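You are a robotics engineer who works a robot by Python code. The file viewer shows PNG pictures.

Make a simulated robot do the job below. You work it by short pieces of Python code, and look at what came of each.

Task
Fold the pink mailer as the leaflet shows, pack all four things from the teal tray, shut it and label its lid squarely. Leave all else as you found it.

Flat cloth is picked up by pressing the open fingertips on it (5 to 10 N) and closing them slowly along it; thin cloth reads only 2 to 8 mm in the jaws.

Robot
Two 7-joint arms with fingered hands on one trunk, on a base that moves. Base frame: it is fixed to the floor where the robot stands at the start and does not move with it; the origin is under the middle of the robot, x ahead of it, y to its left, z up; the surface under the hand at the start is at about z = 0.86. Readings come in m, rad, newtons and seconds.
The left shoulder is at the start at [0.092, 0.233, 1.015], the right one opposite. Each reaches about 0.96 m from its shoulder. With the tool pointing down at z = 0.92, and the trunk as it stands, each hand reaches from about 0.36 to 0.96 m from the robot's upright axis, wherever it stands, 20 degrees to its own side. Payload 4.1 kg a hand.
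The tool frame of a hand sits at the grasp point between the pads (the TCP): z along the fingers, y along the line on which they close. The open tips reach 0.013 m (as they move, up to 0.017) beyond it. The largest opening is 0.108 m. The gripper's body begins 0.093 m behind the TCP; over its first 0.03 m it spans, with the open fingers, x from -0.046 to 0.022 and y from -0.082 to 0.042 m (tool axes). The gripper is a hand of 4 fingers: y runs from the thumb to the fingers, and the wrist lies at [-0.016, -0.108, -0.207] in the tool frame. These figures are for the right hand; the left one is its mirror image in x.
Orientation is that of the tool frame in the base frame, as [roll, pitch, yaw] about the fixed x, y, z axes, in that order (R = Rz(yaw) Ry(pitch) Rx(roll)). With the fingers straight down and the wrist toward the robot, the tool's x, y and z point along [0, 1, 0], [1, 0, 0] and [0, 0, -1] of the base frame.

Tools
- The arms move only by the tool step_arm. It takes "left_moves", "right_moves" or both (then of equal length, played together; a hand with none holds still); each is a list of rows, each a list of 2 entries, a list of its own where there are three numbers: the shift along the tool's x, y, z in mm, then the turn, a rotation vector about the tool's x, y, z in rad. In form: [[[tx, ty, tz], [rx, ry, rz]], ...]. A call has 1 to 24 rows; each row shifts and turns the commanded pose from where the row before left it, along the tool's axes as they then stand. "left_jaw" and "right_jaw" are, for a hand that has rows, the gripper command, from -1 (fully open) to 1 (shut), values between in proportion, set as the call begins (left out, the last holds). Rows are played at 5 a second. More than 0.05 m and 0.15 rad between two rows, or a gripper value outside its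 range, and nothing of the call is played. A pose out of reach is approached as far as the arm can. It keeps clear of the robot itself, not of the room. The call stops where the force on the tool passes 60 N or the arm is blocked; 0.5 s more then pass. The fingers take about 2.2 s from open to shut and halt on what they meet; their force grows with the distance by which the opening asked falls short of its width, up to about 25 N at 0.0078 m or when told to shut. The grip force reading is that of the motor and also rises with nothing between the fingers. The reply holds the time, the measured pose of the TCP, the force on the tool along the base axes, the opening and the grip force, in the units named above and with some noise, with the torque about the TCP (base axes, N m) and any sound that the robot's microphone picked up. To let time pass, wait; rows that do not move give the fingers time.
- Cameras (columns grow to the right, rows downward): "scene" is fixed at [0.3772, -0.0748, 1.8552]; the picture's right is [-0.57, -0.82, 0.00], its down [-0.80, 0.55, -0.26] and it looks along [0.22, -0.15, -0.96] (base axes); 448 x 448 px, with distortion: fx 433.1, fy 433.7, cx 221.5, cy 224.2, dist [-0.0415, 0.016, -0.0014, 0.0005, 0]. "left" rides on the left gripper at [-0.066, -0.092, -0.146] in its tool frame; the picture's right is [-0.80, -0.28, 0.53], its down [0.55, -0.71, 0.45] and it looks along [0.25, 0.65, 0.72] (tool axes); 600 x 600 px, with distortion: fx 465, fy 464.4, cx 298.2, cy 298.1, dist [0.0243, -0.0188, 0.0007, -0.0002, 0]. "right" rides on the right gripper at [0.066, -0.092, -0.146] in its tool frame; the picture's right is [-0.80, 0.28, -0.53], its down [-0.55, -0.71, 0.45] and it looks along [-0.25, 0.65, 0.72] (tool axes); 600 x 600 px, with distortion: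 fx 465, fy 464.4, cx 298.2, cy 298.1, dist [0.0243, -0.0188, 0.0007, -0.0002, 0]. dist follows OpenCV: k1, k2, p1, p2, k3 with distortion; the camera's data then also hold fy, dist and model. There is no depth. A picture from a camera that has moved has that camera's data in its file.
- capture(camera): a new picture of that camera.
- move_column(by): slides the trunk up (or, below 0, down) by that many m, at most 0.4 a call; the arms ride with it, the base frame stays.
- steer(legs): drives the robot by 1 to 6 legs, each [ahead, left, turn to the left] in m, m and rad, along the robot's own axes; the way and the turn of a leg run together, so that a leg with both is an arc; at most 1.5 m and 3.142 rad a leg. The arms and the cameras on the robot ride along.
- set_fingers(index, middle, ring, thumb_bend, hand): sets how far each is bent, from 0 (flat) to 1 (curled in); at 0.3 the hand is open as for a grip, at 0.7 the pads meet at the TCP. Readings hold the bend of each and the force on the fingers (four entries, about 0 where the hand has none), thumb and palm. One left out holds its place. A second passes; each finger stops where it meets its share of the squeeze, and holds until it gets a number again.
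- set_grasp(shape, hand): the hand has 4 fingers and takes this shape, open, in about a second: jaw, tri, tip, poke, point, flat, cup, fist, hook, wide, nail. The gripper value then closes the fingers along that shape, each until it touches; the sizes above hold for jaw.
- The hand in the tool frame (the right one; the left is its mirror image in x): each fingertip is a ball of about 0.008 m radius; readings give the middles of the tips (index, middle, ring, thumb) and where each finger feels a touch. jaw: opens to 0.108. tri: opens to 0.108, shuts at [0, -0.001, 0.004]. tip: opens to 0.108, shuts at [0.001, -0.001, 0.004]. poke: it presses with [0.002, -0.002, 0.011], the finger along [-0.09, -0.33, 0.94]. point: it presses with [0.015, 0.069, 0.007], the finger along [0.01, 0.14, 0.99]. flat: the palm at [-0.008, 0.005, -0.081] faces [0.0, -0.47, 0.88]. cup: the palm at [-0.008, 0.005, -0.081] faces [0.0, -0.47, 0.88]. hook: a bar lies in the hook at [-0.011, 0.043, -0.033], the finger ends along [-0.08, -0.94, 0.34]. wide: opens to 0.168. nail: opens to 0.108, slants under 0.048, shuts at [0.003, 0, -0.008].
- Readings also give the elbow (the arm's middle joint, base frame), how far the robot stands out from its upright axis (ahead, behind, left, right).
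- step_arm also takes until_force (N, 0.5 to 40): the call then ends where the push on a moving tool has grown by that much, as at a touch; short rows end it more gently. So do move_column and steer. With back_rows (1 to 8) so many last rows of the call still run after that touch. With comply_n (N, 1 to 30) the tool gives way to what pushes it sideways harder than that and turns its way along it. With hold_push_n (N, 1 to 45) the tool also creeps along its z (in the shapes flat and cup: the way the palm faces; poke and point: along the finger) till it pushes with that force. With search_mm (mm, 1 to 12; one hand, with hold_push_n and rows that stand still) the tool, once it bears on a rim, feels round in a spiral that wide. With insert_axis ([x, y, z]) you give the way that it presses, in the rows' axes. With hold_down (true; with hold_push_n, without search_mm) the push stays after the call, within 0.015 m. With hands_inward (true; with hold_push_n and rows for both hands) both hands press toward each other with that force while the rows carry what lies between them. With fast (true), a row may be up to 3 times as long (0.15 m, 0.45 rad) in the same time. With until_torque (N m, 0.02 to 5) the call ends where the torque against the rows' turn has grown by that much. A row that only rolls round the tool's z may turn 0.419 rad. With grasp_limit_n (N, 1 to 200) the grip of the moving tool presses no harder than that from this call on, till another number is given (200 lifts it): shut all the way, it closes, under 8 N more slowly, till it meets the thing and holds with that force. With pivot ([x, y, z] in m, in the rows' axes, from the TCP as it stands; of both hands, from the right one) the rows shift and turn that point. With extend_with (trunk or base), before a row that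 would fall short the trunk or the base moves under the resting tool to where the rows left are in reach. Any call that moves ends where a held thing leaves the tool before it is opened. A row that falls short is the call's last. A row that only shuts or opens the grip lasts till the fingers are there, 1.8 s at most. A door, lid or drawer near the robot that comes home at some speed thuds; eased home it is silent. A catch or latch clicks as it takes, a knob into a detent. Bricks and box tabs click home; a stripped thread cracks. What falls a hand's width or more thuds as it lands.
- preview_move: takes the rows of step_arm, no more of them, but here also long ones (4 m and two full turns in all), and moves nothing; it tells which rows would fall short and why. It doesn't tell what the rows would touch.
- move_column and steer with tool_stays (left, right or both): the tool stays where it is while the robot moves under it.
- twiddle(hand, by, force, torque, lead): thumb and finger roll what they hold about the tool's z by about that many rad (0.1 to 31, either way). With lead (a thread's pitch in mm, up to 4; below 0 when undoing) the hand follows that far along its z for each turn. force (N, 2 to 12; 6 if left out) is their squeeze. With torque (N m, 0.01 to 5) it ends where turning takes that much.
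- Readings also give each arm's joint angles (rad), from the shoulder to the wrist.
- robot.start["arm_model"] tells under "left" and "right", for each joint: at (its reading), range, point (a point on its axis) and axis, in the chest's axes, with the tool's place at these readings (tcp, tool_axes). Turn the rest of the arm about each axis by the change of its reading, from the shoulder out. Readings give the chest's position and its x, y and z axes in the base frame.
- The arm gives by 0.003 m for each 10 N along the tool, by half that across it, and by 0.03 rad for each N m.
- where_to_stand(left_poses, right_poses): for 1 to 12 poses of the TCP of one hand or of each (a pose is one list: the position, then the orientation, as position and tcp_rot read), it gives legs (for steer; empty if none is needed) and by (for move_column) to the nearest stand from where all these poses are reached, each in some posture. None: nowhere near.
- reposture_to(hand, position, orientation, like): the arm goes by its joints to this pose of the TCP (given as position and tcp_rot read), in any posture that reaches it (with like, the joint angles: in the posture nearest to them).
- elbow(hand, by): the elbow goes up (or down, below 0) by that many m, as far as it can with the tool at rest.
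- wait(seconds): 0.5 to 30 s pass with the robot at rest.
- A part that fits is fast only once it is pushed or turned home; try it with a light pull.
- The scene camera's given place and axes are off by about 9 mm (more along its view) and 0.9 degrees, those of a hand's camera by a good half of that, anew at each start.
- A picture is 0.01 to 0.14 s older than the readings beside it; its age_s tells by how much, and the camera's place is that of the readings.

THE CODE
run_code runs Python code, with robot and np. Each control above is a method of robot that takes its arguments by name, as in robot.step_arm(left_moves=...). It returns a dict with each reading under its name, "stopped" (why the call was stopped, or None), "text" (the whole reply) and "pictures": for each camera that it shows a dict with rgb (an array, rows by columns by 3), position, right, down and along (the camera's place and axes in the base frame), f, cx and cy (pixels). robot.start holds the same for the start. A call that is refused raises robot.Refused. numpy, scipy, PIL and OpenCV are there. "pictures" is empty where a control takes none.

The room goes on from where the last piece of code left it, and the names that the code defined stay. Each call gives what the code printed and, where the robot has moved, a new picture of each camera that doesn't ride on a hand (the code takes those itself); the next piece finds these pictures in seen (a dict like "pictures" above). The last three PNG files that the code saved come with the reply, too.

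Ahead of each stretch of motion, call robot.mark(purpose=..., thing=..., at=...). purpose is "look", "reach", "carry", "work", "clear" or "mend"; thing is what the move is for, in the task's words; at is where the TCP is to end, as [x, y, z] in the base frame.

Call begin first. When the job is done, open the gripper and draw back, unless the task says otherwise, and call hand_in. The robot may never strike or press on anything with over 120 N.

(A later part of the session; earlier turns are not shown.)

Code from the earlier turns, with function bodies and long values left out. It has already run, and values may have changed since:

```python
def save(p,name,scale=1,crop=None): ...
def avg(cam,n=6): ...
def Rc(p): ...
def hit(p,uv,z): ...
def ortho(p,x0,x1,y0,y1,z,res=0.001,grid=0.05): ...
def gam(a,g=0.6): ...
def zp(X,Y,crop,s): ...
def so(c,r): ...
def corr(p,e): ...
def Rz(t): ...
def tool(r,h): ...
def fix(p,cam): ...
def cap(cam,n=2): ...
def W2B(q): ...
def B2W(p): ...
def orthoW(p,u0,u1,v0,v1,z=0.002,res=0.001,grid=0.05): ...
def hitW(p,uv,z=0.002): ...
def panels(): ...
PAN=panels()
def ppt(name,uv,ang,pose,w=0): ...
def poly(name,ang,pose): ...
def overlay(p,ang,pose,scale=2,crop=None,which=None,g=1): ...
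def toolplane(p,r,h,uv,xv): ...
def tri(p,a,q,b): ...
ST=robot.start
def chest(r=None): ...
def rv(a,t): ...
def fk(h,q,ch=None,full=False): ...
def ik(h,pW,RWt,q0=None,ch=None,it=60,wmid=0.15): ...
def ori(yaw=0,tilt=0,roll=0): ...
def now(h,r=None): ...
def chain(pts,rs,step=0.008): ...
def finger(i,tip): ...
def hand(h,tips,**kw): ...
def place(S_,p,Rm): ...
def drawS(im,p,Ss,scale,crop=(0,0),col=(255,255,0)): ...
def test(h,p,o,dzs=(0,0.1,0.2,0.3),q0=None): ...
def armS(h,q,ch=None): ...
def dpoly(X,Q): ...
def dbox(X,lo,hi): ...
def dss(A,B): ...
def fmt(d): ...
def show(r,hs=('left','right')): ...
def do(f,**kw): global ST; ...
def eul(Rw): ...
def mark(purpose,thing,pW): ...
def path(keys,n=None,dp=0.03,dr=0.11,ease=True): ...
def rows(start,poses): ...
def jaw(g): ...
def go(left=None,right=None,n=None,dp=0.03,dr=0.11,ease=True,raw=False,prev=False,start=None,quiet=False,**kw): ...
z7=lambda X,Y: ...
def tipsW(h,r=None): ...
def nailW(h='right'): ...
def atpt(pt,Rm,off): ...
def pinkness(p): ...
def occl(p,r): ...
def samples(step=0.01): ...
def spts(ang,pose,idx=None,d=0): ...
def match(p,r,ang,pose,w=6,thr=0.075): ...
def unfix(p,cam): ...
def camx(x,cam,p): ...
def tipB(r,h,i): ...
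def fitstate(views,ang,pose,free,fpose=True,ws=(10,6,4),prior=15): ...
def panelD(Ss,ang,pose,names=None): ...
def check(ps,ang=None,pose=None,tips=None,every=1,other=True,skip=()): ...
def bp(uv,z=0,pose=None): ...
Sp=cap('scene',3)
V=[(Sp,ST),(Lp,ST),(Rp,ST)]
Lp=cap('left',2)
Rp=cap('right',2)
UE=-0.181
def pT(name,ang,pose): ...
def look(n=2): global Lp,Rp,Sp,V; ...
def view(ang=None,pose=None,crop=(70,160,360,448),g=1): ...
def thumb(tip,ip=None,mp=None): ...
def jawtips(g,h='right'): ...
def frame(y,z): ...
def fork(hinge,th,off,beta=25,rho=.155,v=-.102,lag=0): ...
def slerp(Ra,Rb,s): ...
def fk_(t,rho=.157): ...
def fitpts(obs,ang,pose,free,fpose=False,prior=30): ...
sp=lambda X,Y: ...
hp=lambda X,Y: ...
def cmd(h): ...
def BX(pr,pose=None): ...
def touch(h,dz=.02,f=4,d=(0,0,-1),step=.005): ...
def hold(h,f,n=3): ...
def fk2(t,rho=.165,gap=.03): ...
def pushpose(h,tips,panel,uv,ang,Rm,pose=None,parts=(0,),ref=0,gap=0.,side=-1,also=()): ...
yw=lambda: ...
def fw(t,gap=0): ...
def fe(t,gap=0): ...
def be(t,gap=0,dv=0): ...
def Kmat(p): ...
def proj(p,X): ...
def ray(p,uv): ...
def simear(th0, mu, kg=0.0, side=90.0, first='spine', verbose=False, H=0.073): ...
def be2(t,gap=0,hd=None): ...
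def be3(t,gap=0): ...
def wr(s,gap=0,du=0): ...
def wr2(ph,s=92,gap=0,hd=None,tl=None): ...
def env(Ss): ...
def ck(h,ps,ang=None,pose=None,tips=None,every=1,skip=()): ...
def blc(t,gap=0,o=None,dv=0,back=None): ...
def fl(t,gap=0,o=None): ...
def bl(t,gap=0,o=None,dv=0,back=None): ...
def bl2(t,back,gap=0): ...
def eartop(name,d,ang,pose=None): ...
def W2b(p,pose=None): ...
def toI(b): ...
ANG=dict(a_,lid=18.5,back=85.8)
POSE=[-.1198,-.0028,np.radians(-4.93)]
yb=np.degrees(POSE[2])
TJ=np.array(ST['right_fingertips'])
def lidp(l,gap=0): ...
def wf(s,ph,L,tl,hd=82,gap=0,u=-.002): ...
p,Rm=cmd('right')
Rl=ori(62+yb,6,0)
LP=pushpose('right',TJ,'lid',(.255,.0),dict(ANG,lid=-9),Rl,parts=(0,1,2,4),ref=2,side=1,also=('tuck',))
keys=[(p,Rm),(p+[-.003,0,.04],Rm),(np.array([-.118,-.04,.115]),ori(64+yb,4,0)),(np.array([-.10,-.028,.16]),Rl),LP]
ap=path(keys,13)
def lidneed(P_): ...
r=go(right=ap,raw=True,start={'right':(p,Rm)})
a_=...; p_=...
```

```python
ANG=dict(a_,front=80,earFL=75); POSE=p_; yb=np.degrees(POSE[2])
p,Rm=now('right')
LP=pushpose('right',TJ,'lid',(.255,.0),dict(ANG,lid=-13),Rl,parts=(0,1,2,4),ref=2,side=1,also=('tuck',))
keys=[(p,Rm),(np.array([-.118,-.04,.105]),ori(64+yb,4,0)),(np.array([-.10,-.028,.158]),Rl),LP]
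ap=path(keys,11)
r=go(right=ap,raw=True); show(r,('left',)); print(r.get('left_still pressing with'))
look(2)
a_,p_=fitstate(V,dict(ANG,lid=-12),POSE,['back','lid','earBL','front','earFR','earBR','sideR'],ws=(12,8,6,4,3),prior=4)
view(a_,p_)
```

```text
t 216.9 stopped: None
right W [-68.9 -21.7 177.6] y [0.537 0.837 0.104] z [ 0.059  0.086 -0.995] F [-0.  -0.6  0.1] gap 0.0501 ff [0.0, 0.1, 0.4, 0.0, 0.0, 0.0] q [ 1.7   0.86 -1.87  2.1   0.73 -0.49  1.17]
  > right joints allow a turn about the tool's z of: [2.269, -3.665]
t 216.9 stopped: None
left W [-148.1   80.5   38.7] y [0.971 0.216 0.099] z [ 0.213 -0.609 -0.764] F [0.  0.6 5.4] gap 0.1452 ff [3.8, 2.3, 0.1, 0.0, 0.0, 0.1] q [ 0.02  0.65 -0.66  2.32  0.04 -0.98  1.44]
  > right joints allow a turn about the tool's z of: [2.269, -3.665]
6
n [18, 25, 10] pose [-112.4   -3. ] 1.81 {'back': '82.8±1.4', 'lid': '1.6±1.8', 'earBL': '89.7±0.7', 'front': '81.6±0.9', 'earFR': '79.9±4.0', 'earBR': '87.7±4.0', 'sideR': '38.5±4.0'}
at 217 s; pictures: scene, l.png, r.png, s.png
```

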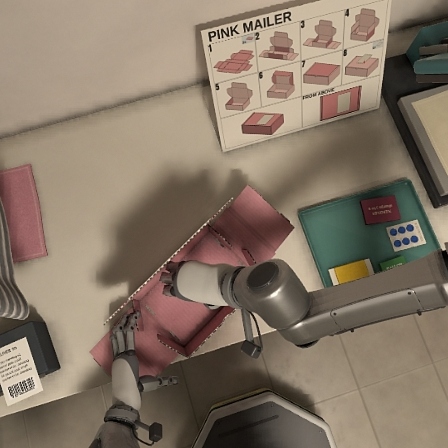

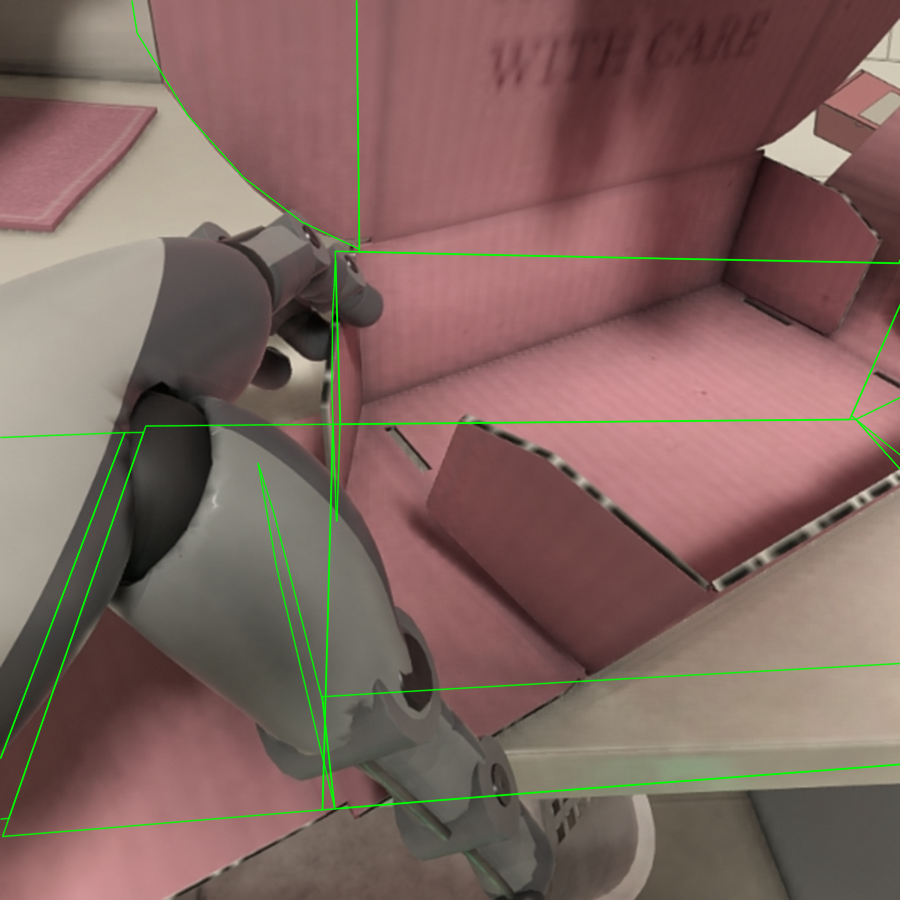

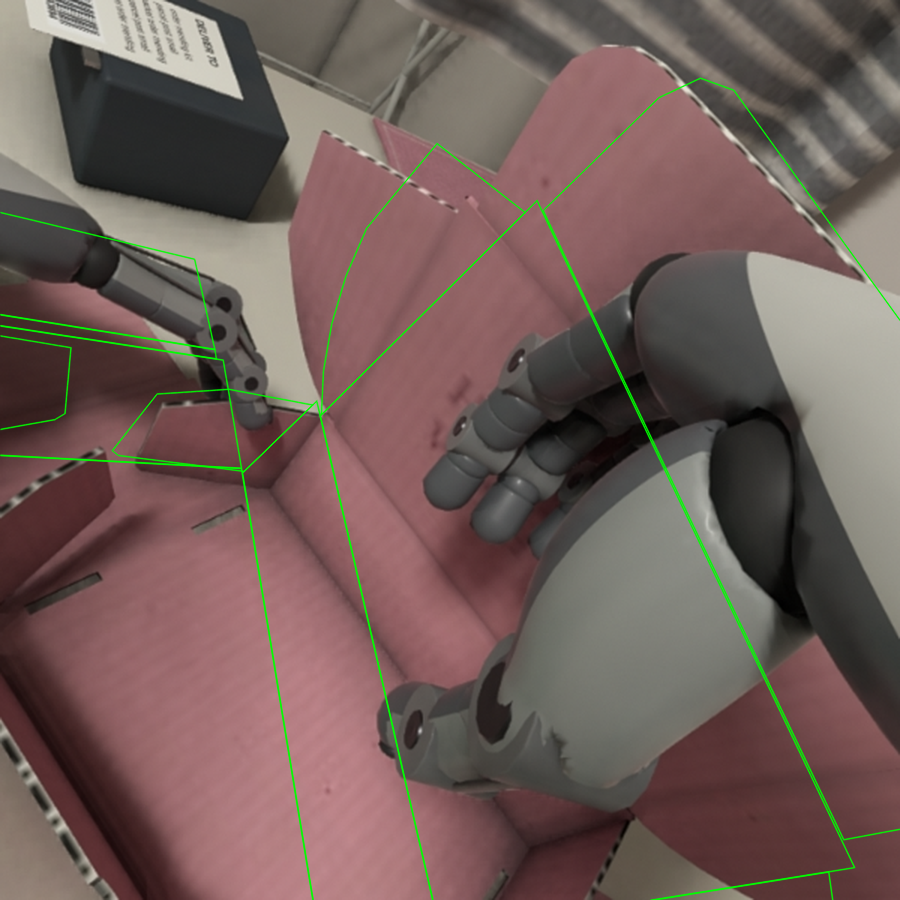

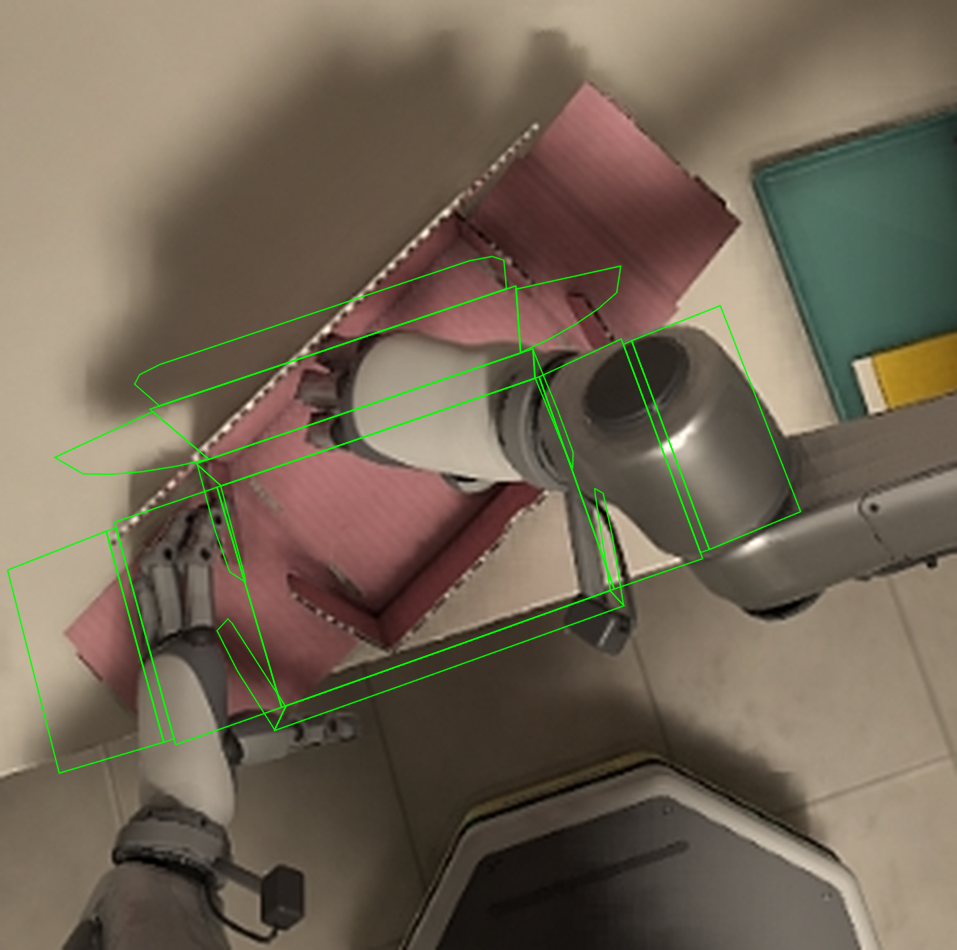

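```python
RDISP=Rp  # good view of the dispenser
obs=[(Sp,'innerR',(.0686,-.2675),sp(588,82)),(Sp,'innerR',(-.0686,-.2675),sp(740,222)),(Sp,'innerL',(.0686,.2675),sp(66,633)),(Sp,'front',(-.1465,.114),sp(388,648)),(Sp,'dustR',(.2629,-.169),sp(538,125)),(Sp,'dustL',(.2629,.169),sp(110,540)),(Lp,'base',(.076,-.115),hp(723,283)),(Lp,'front',(-.1465,.114),hp(713,588)),(Lp,'back',(.148,-.114),hp(762,152)),(Rp,'base',(.076,.115),hp(272,488)),(Rp,'dustL',(.2629,.169),hp(325,131)),(Rp,'earBL',(.1297,.183),hp(163,405)),(Lp,'earFL',(-.1297,.183),hp(465,418)),(Lp,'earBR',(.1297,-.183),hp(880,240))]
a_,p_=fitpts(obs,dict(ANG,lid=8,earBL=57,front=77),[-.07,.0,np.radians(22)],['back','lid','front','sideR','earBL','earFL','earBR'],fpose=True)
a_,p_=fitstate(V,a_,p_,['back','lid','earBL','front','earFR','earFL','earBR','sideR'],ws=(6,4,3),prior=3)
view(a_,p_)
```

```text
res [-0.2  0.1  0.  -0.3 -2.4  1.6  0.2  1.5  1.2 -0.4  2.7 -0.8 -3.1  2.6 -0.4 -0.4 -1.5  3.4 -1.4 -2.1  1.3  0.5  0.1 -0.   0.1  0.1  0.8  0.3] pose [-39.3 -26.4] 28.29 {'back': np.float64(91.0), 'lid': np.float64(11.2), 'front': np.float64(73.1), 'sideR': np.float64(37.4), 'earBL': np.float64(58.8), 'earFL': np.float64(75.6), 'earBR': np.float64(63.4)}
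n [210, 59, 41] pose [-39.1 -24.5] 28.49 {'back': '92.2±0.3', 'lid': '9.9±0.3', 'earBL': '60.4±0.6', 'front': '73.3±0.3', 'earFR': '79.9±3.0', 'earFL': '75.6±0.8', 'earBR': '63.1±2.7', 'sideR': '34.0±0.9'}
at 217 s; pictures: l.png, r.png, s.png
```

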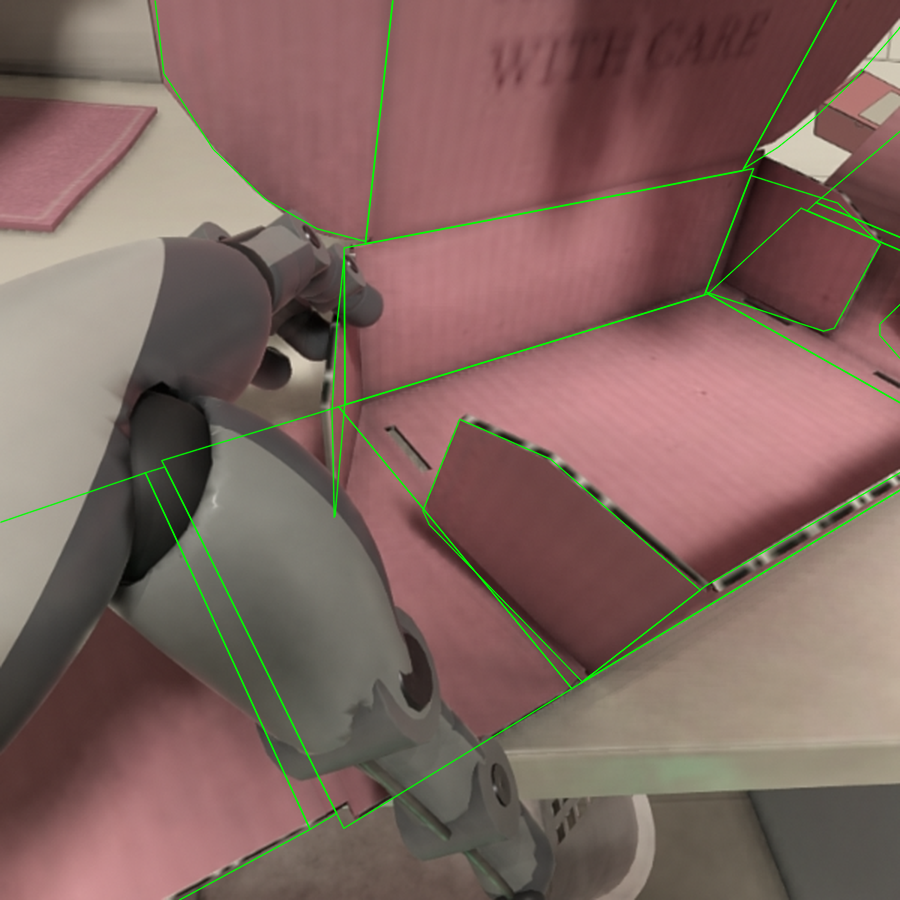

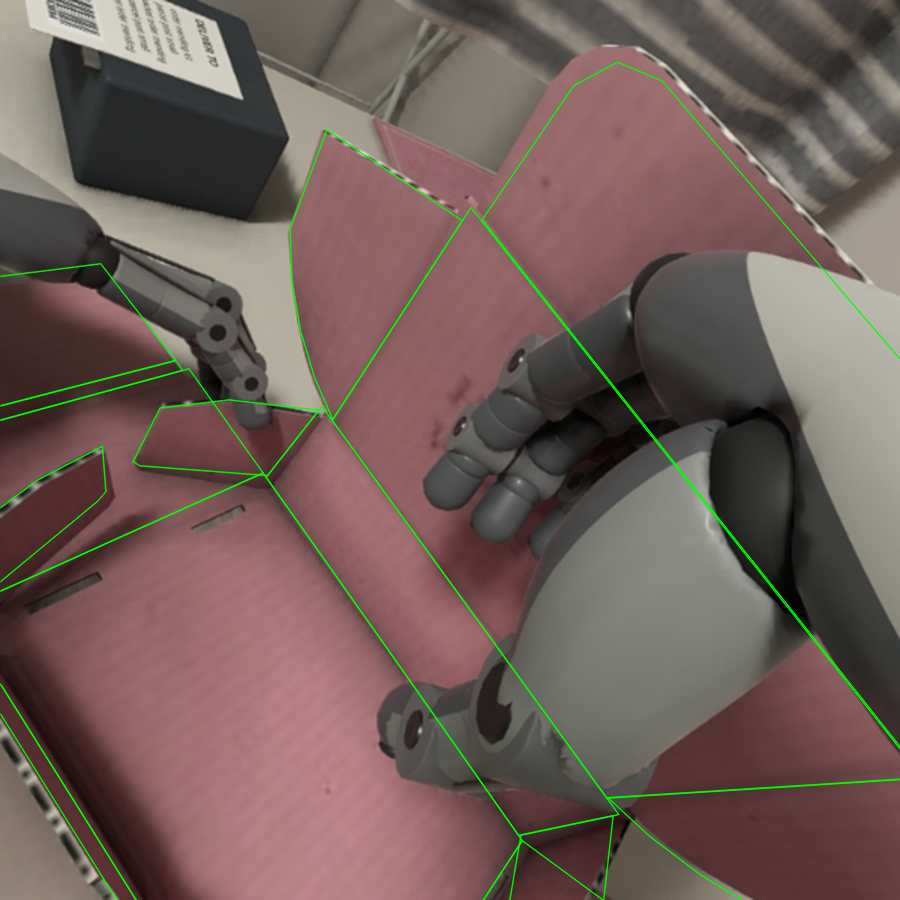

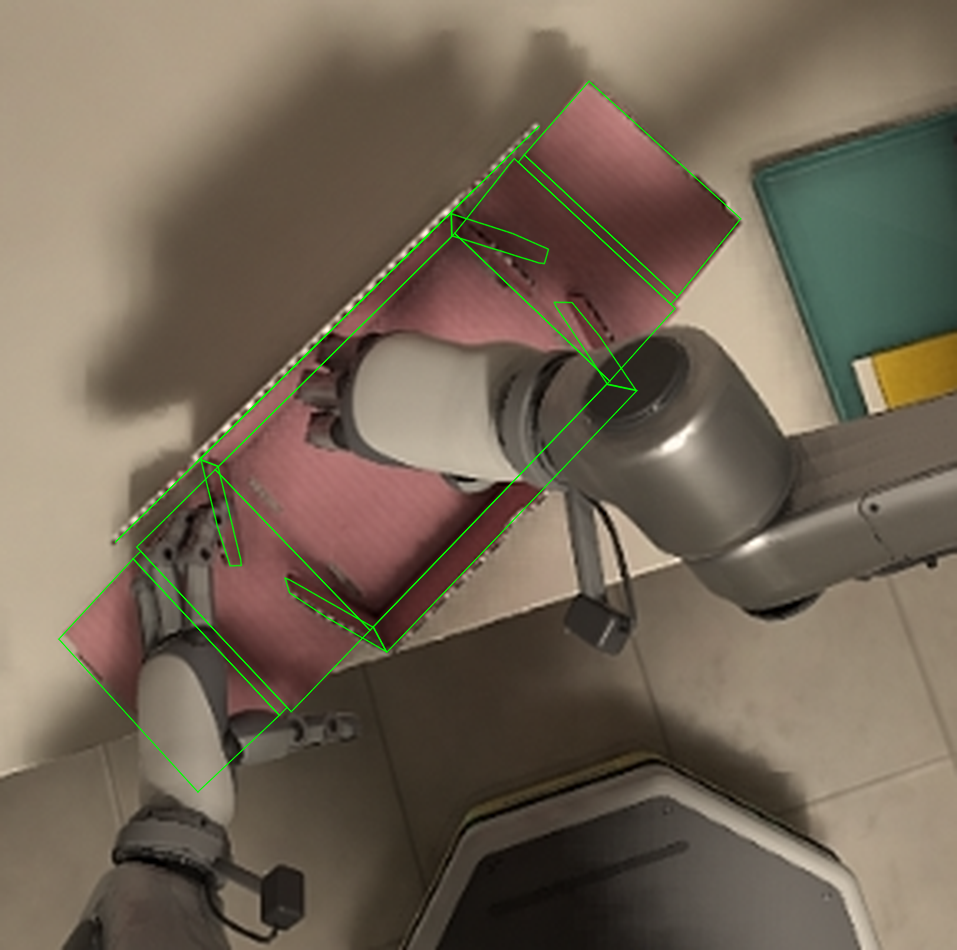

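```python
ANG=dict(a_,back=90.5,lid=11,earBR=87,sideR=37); POSE=p_
Rl=ori(62,10,0)
LP=pushpose('right',TJ,'lid',(.258,.112),dict(ANG,lid=-14),Rl,parts=(0,1,2,4),ref=2,side=1,also=('tuck','dustL'))
L1=pushpose('right',TJ,'lid',(.258,.085),dict(ANG,lid=12),Rl,parts=(0,1,2,4),ref=2,side=1,also=('tuck','dustL'))
p,Rm=now('right'); print(p,L1[0],LP[0])
ap=path([(p,Rm),L1,LP],10)
ck('right',ap,[dict(ANG,lid=l) for l in(12,12,12,12,12,10,4,-3,-10,-14)],tips=TJ)
```

```text
[-0.0689 -0.0217  0.1776] [-0.0979  0.0453  0.1696] [-0.0539  0.0999  0.1783]
0 [-77 -12 176] e0 m0.42  [mid:tuck 11] [rng:tuck 6] [rng:lid 9] LR 114
1 [-85   0 173] e0 m0.41  [rng:tuck 8] [rng:lid 12] LR 102
2 [-92  14 171] e0 m0.41  [rng:tuck 8] [rng:lid 11] LR 90
3 [-96  29 170] e0 m0.42  [mid:tuck 12] [rng:tuck 6] [rng:lid 9] LR 77
4 [-98  44 170] e0 m0.44  [mid:tuck 7] [mid:lid 9] [rng:tuck 0] [rng:lid 3] LR 67
5 [-95  59 170] e0 m0.46  [mid:dustL 6] [mid:lid 7] [rng:tuck -4] [rng:lid -2] [body:tuck 10] LR 61
6 [-87  72 172] e0 m0.51  [mid:dustL 7] [rng:lid -0] [rng:tuck -0] LR 60
7 [-76  84 174] e0 m0.56  [mid:dustL 8] [rng:dustL 1] [rng:lid 3] LR 63
8 [-64  93 176] e0 m0.61  [mid:dustL 8] [rng:dustL 2] [rng:lid 6] LR 69
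9 [-54 100 178] e0 m0.65  [mid:dustL 6] [rng:dustL -0] [rng:lid 5] LR 75
at 217 s; pictures: none, as the robot has not moved
```

```python
mark('work','nudge the lid back, clear of the side wall',LP[0])
r=go(right=ap,raw=True); show(r,('left',)); print(r.get('left_still pressing with'))
look(2)
a_,p_=fitstate(V,dict(ANG,lid=-13),POSE,['back','lid','earBL','front'],ws=(12,8,6,4,3),prior=4)
view(a_,p_,crop=(60,130,360,430))
```

```text
t 219.6 stopped: None
right W [-52.3  98.9 178.2] y [0.468 0.867 0.169] z [ 0.077  0.15  -0.986] F [-0.2 -0.9 -1.1] gap 0.0501 ff [0.0, 0.0, 0.9, 0.0, 0.0, 0.0] q [ 1.69  0.59 -1.8   1.87  0.74 -0.45  1.18]
  > right joints allow a turn about the tool's z of: [2.443, -2.967]
t 219.6 stopped: None
left W [-148.5   81.7   37.1] y [0.971 0.219 0.099] z [ 0.215 -0.61  -0.762] F [0.9 1.5 5. ] gap 0.1457 ff [3.7, 2.8, 0.0, 0.0, 0.0, 0.0] q [ 0.01  0.65 -0.66  2.31  0.04 -0.97  1.44]
  > right joints allow a turn about the tool's z of: [2.443, -2.967]
6
n [81, 48, 15] pose [-39.9 -21.8] 28.76 {'back': '90.1±0.6', 'lid': '-14.3±0.9', 'earBL': '64.9±0.7', 'front': '73.7±0.5'}
at 220 s; pictures: scene, l.png, r.png, s.png
```

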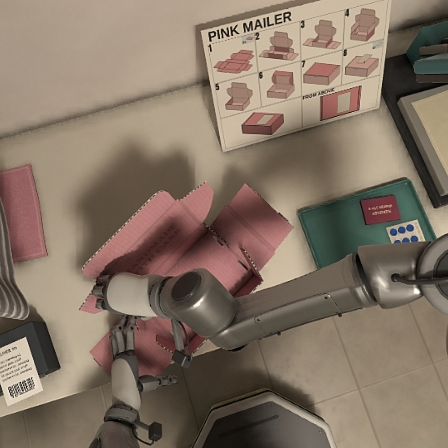

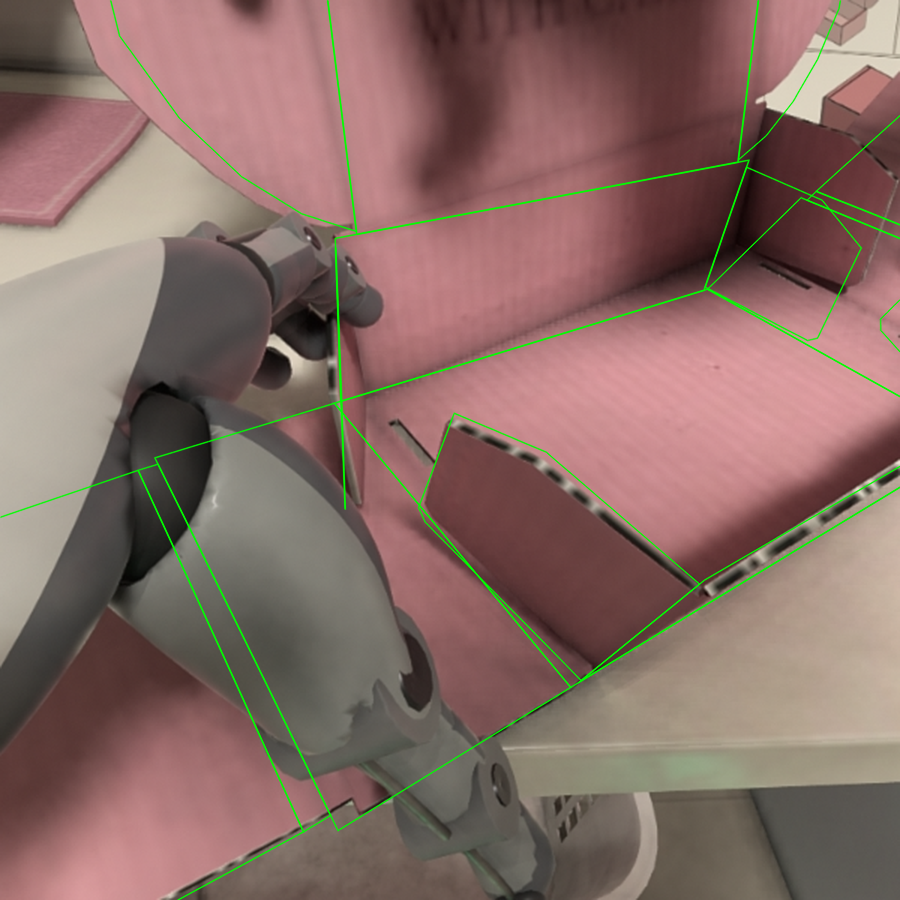

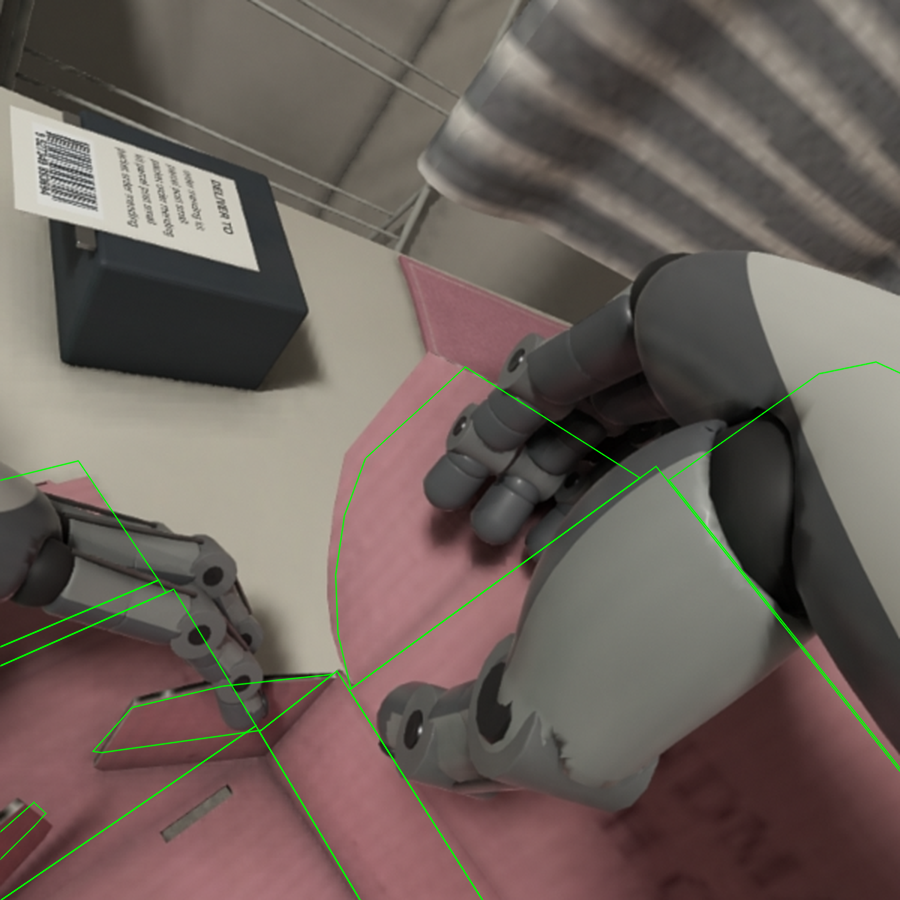

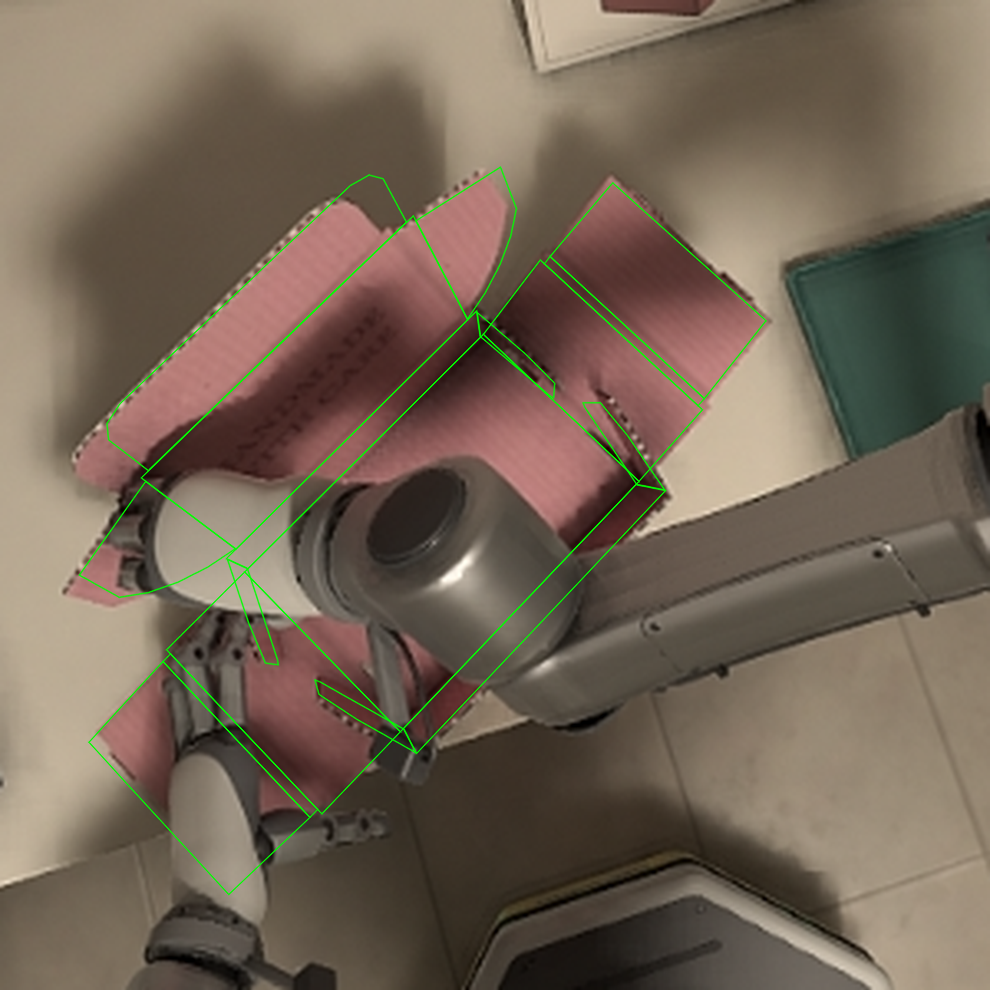

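```python
RLABEL=Rp
look(2)
view(ANG,POSE)
print(ANG,POSE)
print(now('left'),now('right'))
```

```text
{'back': 90.5, 'lid': 11, 'front': np.float64(73.2935828925326), 'earFR': np.float64(79.86884202229092), 'earBR': 87, 'sideR': 37, 'spineR': 0, 'earFL': np.float64(75.64003095964586), 'earBL': np.float64(60.3905465695355)} [np.float64(-0.0391313989042882), np.float64(-0.024539672101485138), np.float64(0.49724562874011585)]
(array([-0.1485,  0.0817,  0.0371]), array([[-0.1061,  0.9707,  0.2155],
       [ 0.7613,  0.2187, -0.6104],
       [-0.6396,  0.0993, -0.7622]])) (array([-0.0523,  0.0989,  0.1782]), array([[-0.8803,  0.4683,  0.0766],
       [ 0.4745,  0.8673,  0.1504],
       [ 0.004 ,  0.1688, -0.9856]]))
at 220 s; pictures: l.png, r.png, s.png
```

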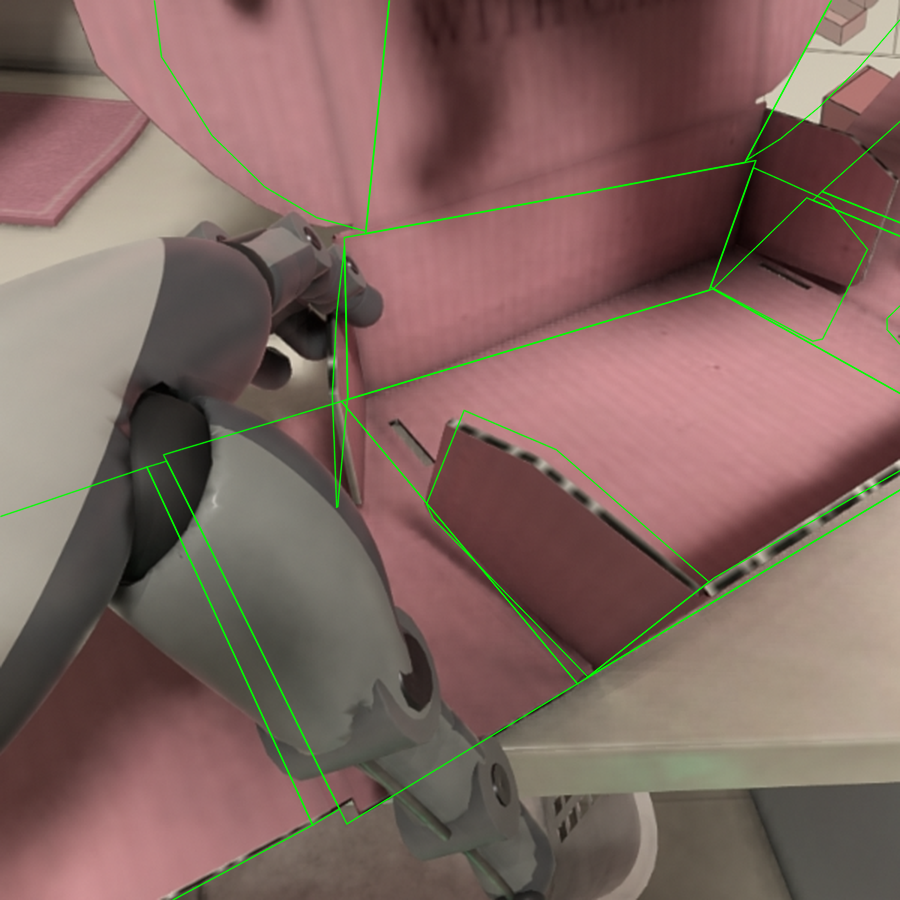

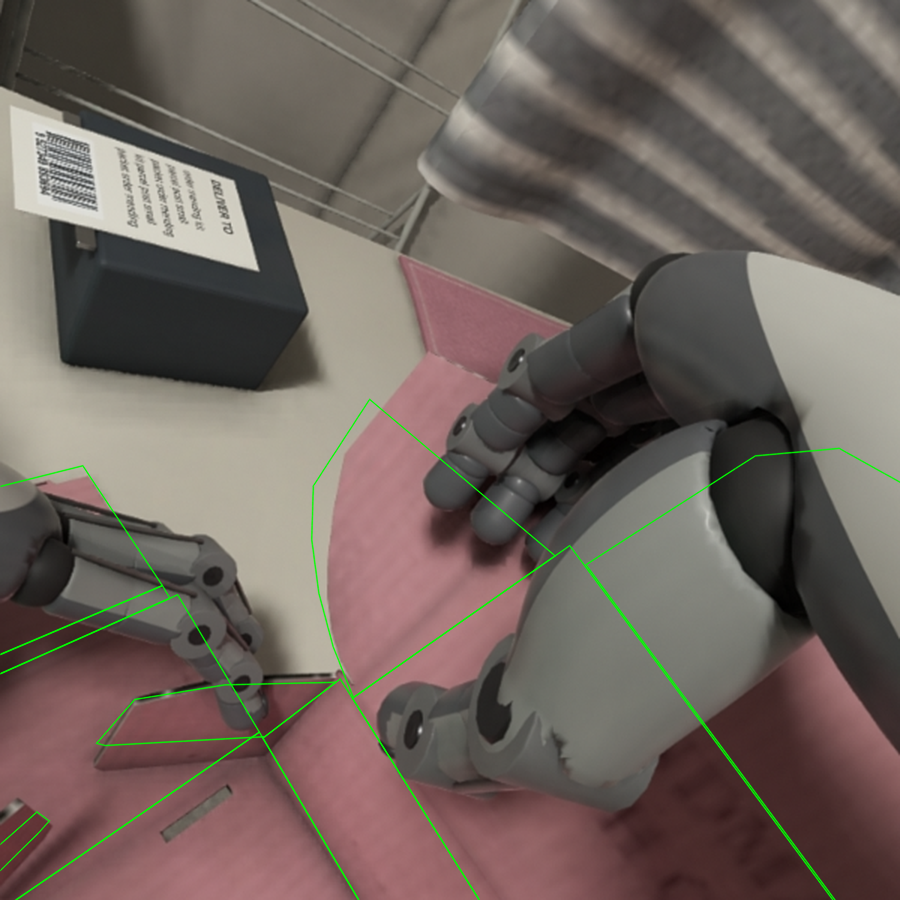

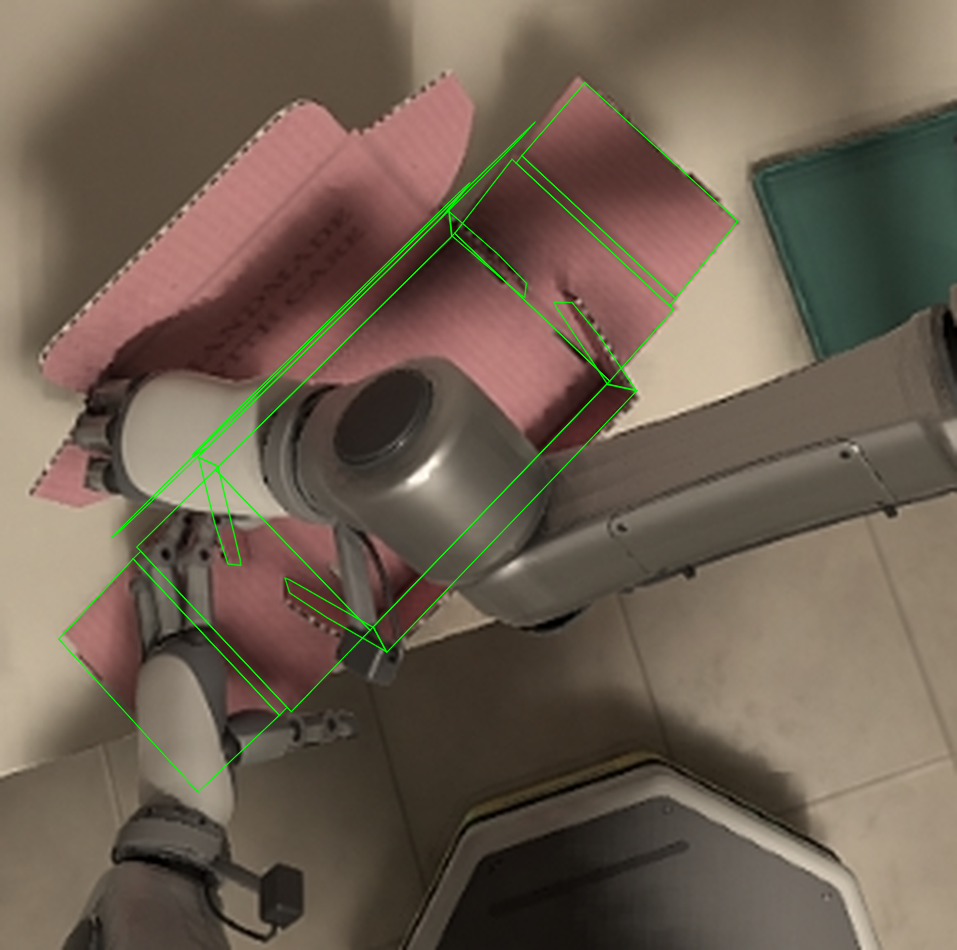

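```python
print(PAN)
show(ST,('left','right'))
```

```text
{'base': (None, None, None, [(-0.076, -0.117), (0.076, -0.117), (0.076, 0.117), (-0.076, 0.117)]), 'front': ('base', (-0.076, 0), (0, 1, 0), [(-0.076, -0.114), (-0.1465, -0.114), (-0.1465, 0.114), (-0.076, 0.114)]), 'back': ('base', (0.076, 0), (0, -1, 0), [(0.076, -0.114), (0.148, -0.114), (0.148, 0.114), (0.076, 0.114)]), 'lid': ('back', (0.148, 0), (0, -1, 0), [(0.148, -0.1055), (0.292, -0.1055), (0.292, 0.1055), (0.148, 0.1055)]), 'tuck': ('lid', (0.2925, 0), (0, -1, 0), [(0.2925, -0.1), (0.342, -0.1), (0.354, -0.094), (0.359, -0.082), (0.359, 0.082), (0.354, 0.094), (0.342, 0.1), (0.2925, 0.1)]), 'earBL': ('back', (0, 0.114), (1, 0, 0), [(0.078, 0.114), (0.078, 0.179), (0.0815, 0.183), (0.1297, 0.183), (0.1428, 0.157), (0.1445, 0.114)]), 'earFL': ('front', (0, 0.114), (1, 0, 0), [(-0.078, 0.114), (-0.078, 0.179), (-0.0815, 0.183), (-0.1297, 0.183), (-0.1428, 0.157), (-0.1445, 0.114)]), 'sideL': ('base', (0, 0.117), (1, 0, 0), [(-0.076, 0.117), (0.076, 0.117), (0.076, 0.19), (-0.076, 0.19)]), 'spineL': ('sideL', (0, 0.19), (1, 0, 0), [(-0.072, 0.19), (0.072, 0.19), (0.072, 0.197), (-0.072, 0.197)]), 'innerL': ('spineL', (0, 0.197), (1, 0, 0), [(-0.072, 0.197), (0.072, 0.197), (0.0686, 0.2675), (-0.0686, 0.2675)]), 'dustL': ('lid', (0, 0.1055), (1, 0, 0), [(0.149, 0.1055), (0.158, 0.125), (0.172, 0.143), (0.19, 0.158), (0.2114, 0.169), (0.2629, 0.169), (0.286, 0.1055)]), 'earBR': ('back', (0, -0.114), (-1, 0, 0), [(0.078, -0.114), (0.078, -0.179), (0.0815, -0.183), (0.1297, -0.183), (0.1428, -0.157), (0.1445, -0.114)]), 'earFR': ('front', (0, -0.114), (-1, 0, 0), [(-0.078, -0.114), (-0.078, -0.179), (-0.0815, -0.183), (-0.1297, -0.183), (-0.1428, -0.157), (-0.1445, -0.114)]), 'sideR': ('base', (0, -0.117), (-1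, 0, 0), [(-0.076, -0.117), (0.076, -0.117), (0.076, -0.19), (-0.076, -0.19)]), 'spineR': ('sideR', (0, -0.19), (-1, 0, 0), [(-0.072, -0.19), (0.072, -0.19), (0.072, -0.197), (-0.072, -0.197)]), 'innerR': ('spineR', (0, -0.197), (-1, 0, 0), [(-0.072, -0.197), (0.072, -0.197), (0.0686, -0.2675), (-0.0686, -0.2675)]), 'dustR': ('lid', (0, -0.1055), (-1, 0, 0), [(0.149, -0.1055), (0.158, -0.125), (0.172, -0.143), (0.19, -0.158), (0.2114, -0.169), (0.2629, -0.169), (0.286, -0.1055)])}
t 219.6 stopped: None
left W [-148.5   81.7   37.1] y [0.971 0.219 0.099] z [ 0.215 -0.61  -0.762] F [0.9 1.5 5. ] gap 0.1457 ff [3.7, 2.8, 0.0, 0.0, 0.0, 0.0] q [ 0.01  0.65 -0.66  2.31  0.04 -0.97  1.44]
right W [-52.3  98.9 178.2] y [0.468 0.867 0.169] z [ 0.077  0.15  -0.986] F [-0.2 -0.9 -1.1] gap 0.0501 ff [0.0, 0.0, 0.9, 0.0, 0.0, 0.0] q [ 1.69  0.59 -1.8   1.87  0.74 -0.45  1.18]
  > right joints allow a turn about the tool's z of: [2.443, -2.967]
at 220 s; pictures: none, as the robot has not moved
```

```python
view(dict(ANG,lid=-14),POSE)
save(Lp,'l.png',1.5); save(Rp,'r.png',1.5); save(Sp,'s.png',3.3,(70,160,360,448))
```

```text
at 220 s; pictures: l.png, r.png, s.png
```

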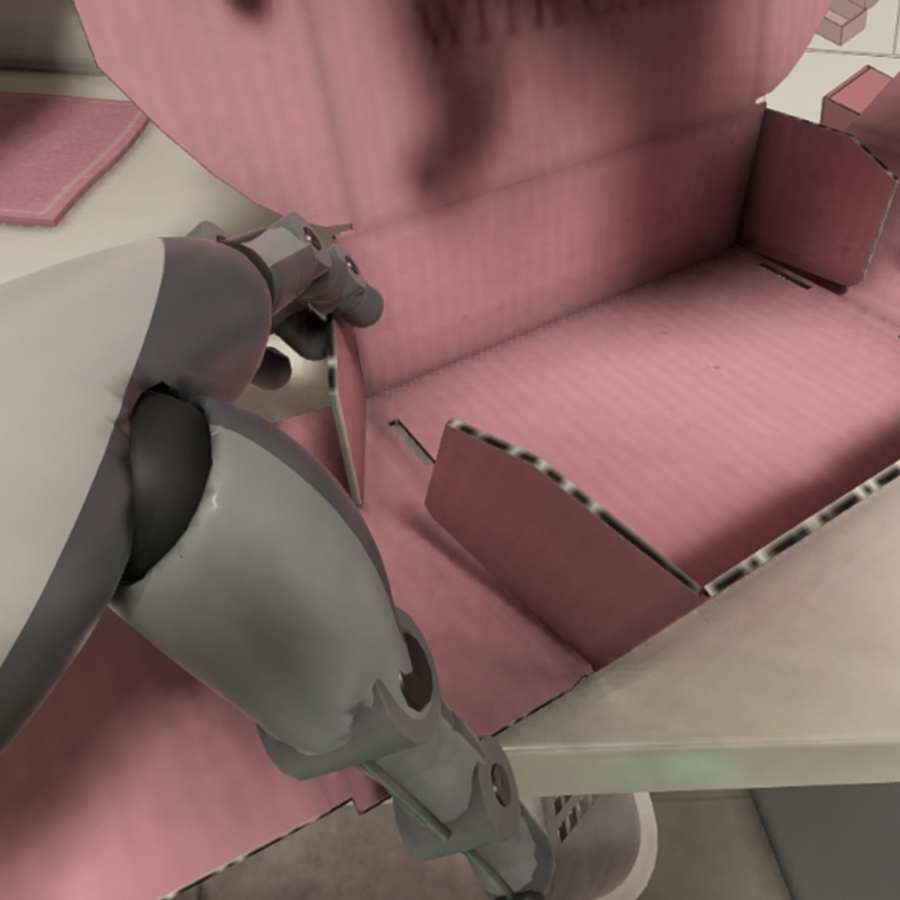

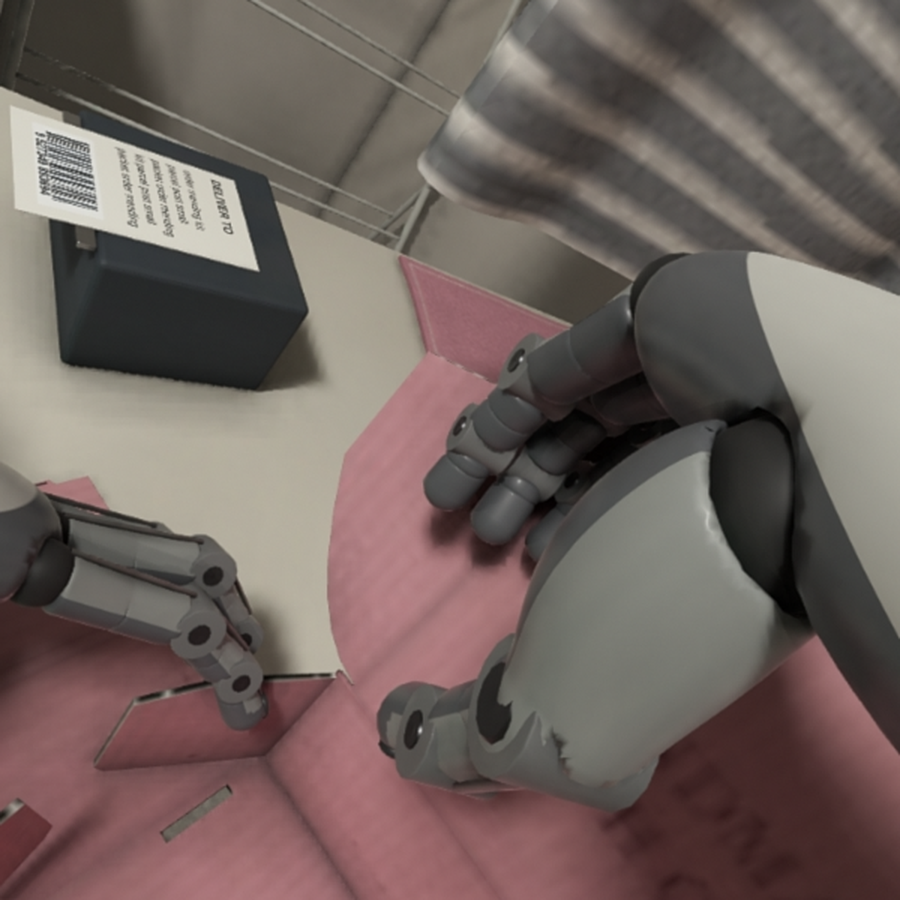

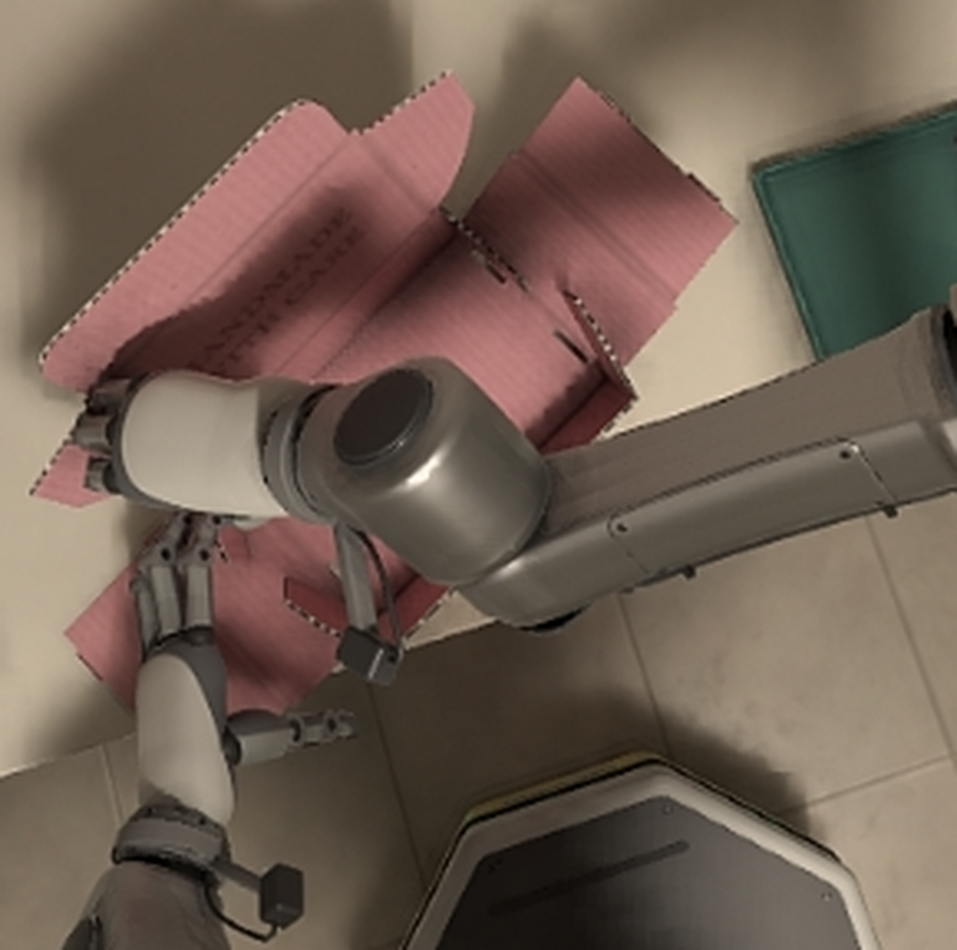

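```python
def pT(name,ang,pose):
    par,hp_,ax,_=PAN[name]
    if par is None:
        T=np.eye(4); T[:3,:3]=Rz(pose[2]); T[:3,3]=[pose[0],pose[1],0.002]
        if ang.get('roll',0):
            U=np.eye(4); U[:3,:3]=rv((-1,0,0),np.radians(ang['roll'])); h=np.array([0,.117*np.sign(ang['roll']),0]); U[:3,3]=h-U[:3,:3]@h; T=T@U
        if ang.get('pitch',0):
            U=np.eye(4); U[:3,:3]=rv((0,1,0),np.radians(ang['pitch'])); h=np.array([.076*np.sign(ang['pitch']),0,0]); U[:3,3]=h-U[:3,:3]@h; T=T@U
        if ang.get('tip',0):
            U=np.eye(4); U[:3,:3]=rv((0,-1,0),np.radians(ang['tip'])); h=np.array([UE,0,0]); U[:3,3]=h-U[:3,:3]@h; T=U@T
        return T
    Rm=rv(ax,np.radians(ang.get(name,0))); h=np.r_[hp_,0.]
    T=np.eye(4); T[:3,:3]=Rm; T[:3,3]=h-Rm@h; return pT(par,ang,pose)@T
obs=[(Lp,'base',(.076,-.114),hp(740,245)),(Lp,'back',(.1445,-.114),hp(765,108)),(Lp,'base',(.076,.114),hp(366,398)),(Lp,'base',(-.076,.114),hp(594,670)),(Lp,'front',(-.1465,.114),hp(706,595)),
(Lp,'earFL',(-.1297,.183),hp(450,422)),(Lp,'earBL',(.1297,.183),hp(332,385)),(Lp,'earBL',(.0815,.183),hp(360,503)),(Lp,'earBR',(.0815,-.183),hp(863,282)),(Lp,'earBR',(.1297,-.183),hp(897,178)),
(Rp,'base',(.076,.114),hp(268,757)),(Rp,'earBL',(.1297,.183),hp(135,700)),(Rp,'earBL',(.0815,.183),hp(95,765)),(Rp,'dustL',(.2629,.169),hp(428,353)),(Rp,'dustL',(.2114,.169),hp(345,455)),
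(Sp,'innerR',(.0686,-.2675),sp(577,77)),(Sp,'innerR',(-.0686,-.2675),sp(738,222)),(Sp,'sideR',(-.076,-.19),sp(677,310)),(Sp,'innerL',(.0686,.2675),sp(65,633)),(Sp,'dustR',(.2629,-.169),sp(448,72)),(Sp,'dustL',(.2629,.169),sp(31,492)),(Sp,'front',(-.1465,-.114),sp(636,398)),(Sp,'earFR',(-.1297,-.183),sp(568,291))]
ANG,POSE=fitpts(obs,dict(ANG,lid=-14,roll=7,sideL=7,pitch=.1),POSE,['roll','pitch','sideL','back','lid','front','earFR','earBR','earFL','earBL','sideR'],fpose=True)
view()
```

```text
res [-0.8 -0.4  0.2 -0.2 -1.3 -0.1  1.2  1.2 -0.2 -1.1  0.1  0.1  0.5  1.5 -0.3  0.2 -0.5 -0.5  0.1 -0.3 -0.6 -1.5  0.5  0.1  0.6 -0.4  0.5 -0.9  0.5
 -0.9  0.1 -0.6 -0.2  0.6  0.3 -0.1  0.   0.1  1.  -0.9 -0.3  0.6  0.9 -0.8  1.1  6.2] pose [-39.9 -29.9] 27.89 {'roll': np.float64(7.2), 'pitch': np.float64(0.6), 'sideL': np.float64(6.5), 'back': np.float64(87.0), 'lid': np.float64(-9.3), 'front': np.float64(72.7), 'earFR': np.float64(80.5), 'earBR': np.float64(87.7), 'earFL': np.float64(75.5), 'earBL': np.float64(63.7), 'sideR': np.float64(40.4)}
at 220 s; pictures: l.png, r.png, s.png
```

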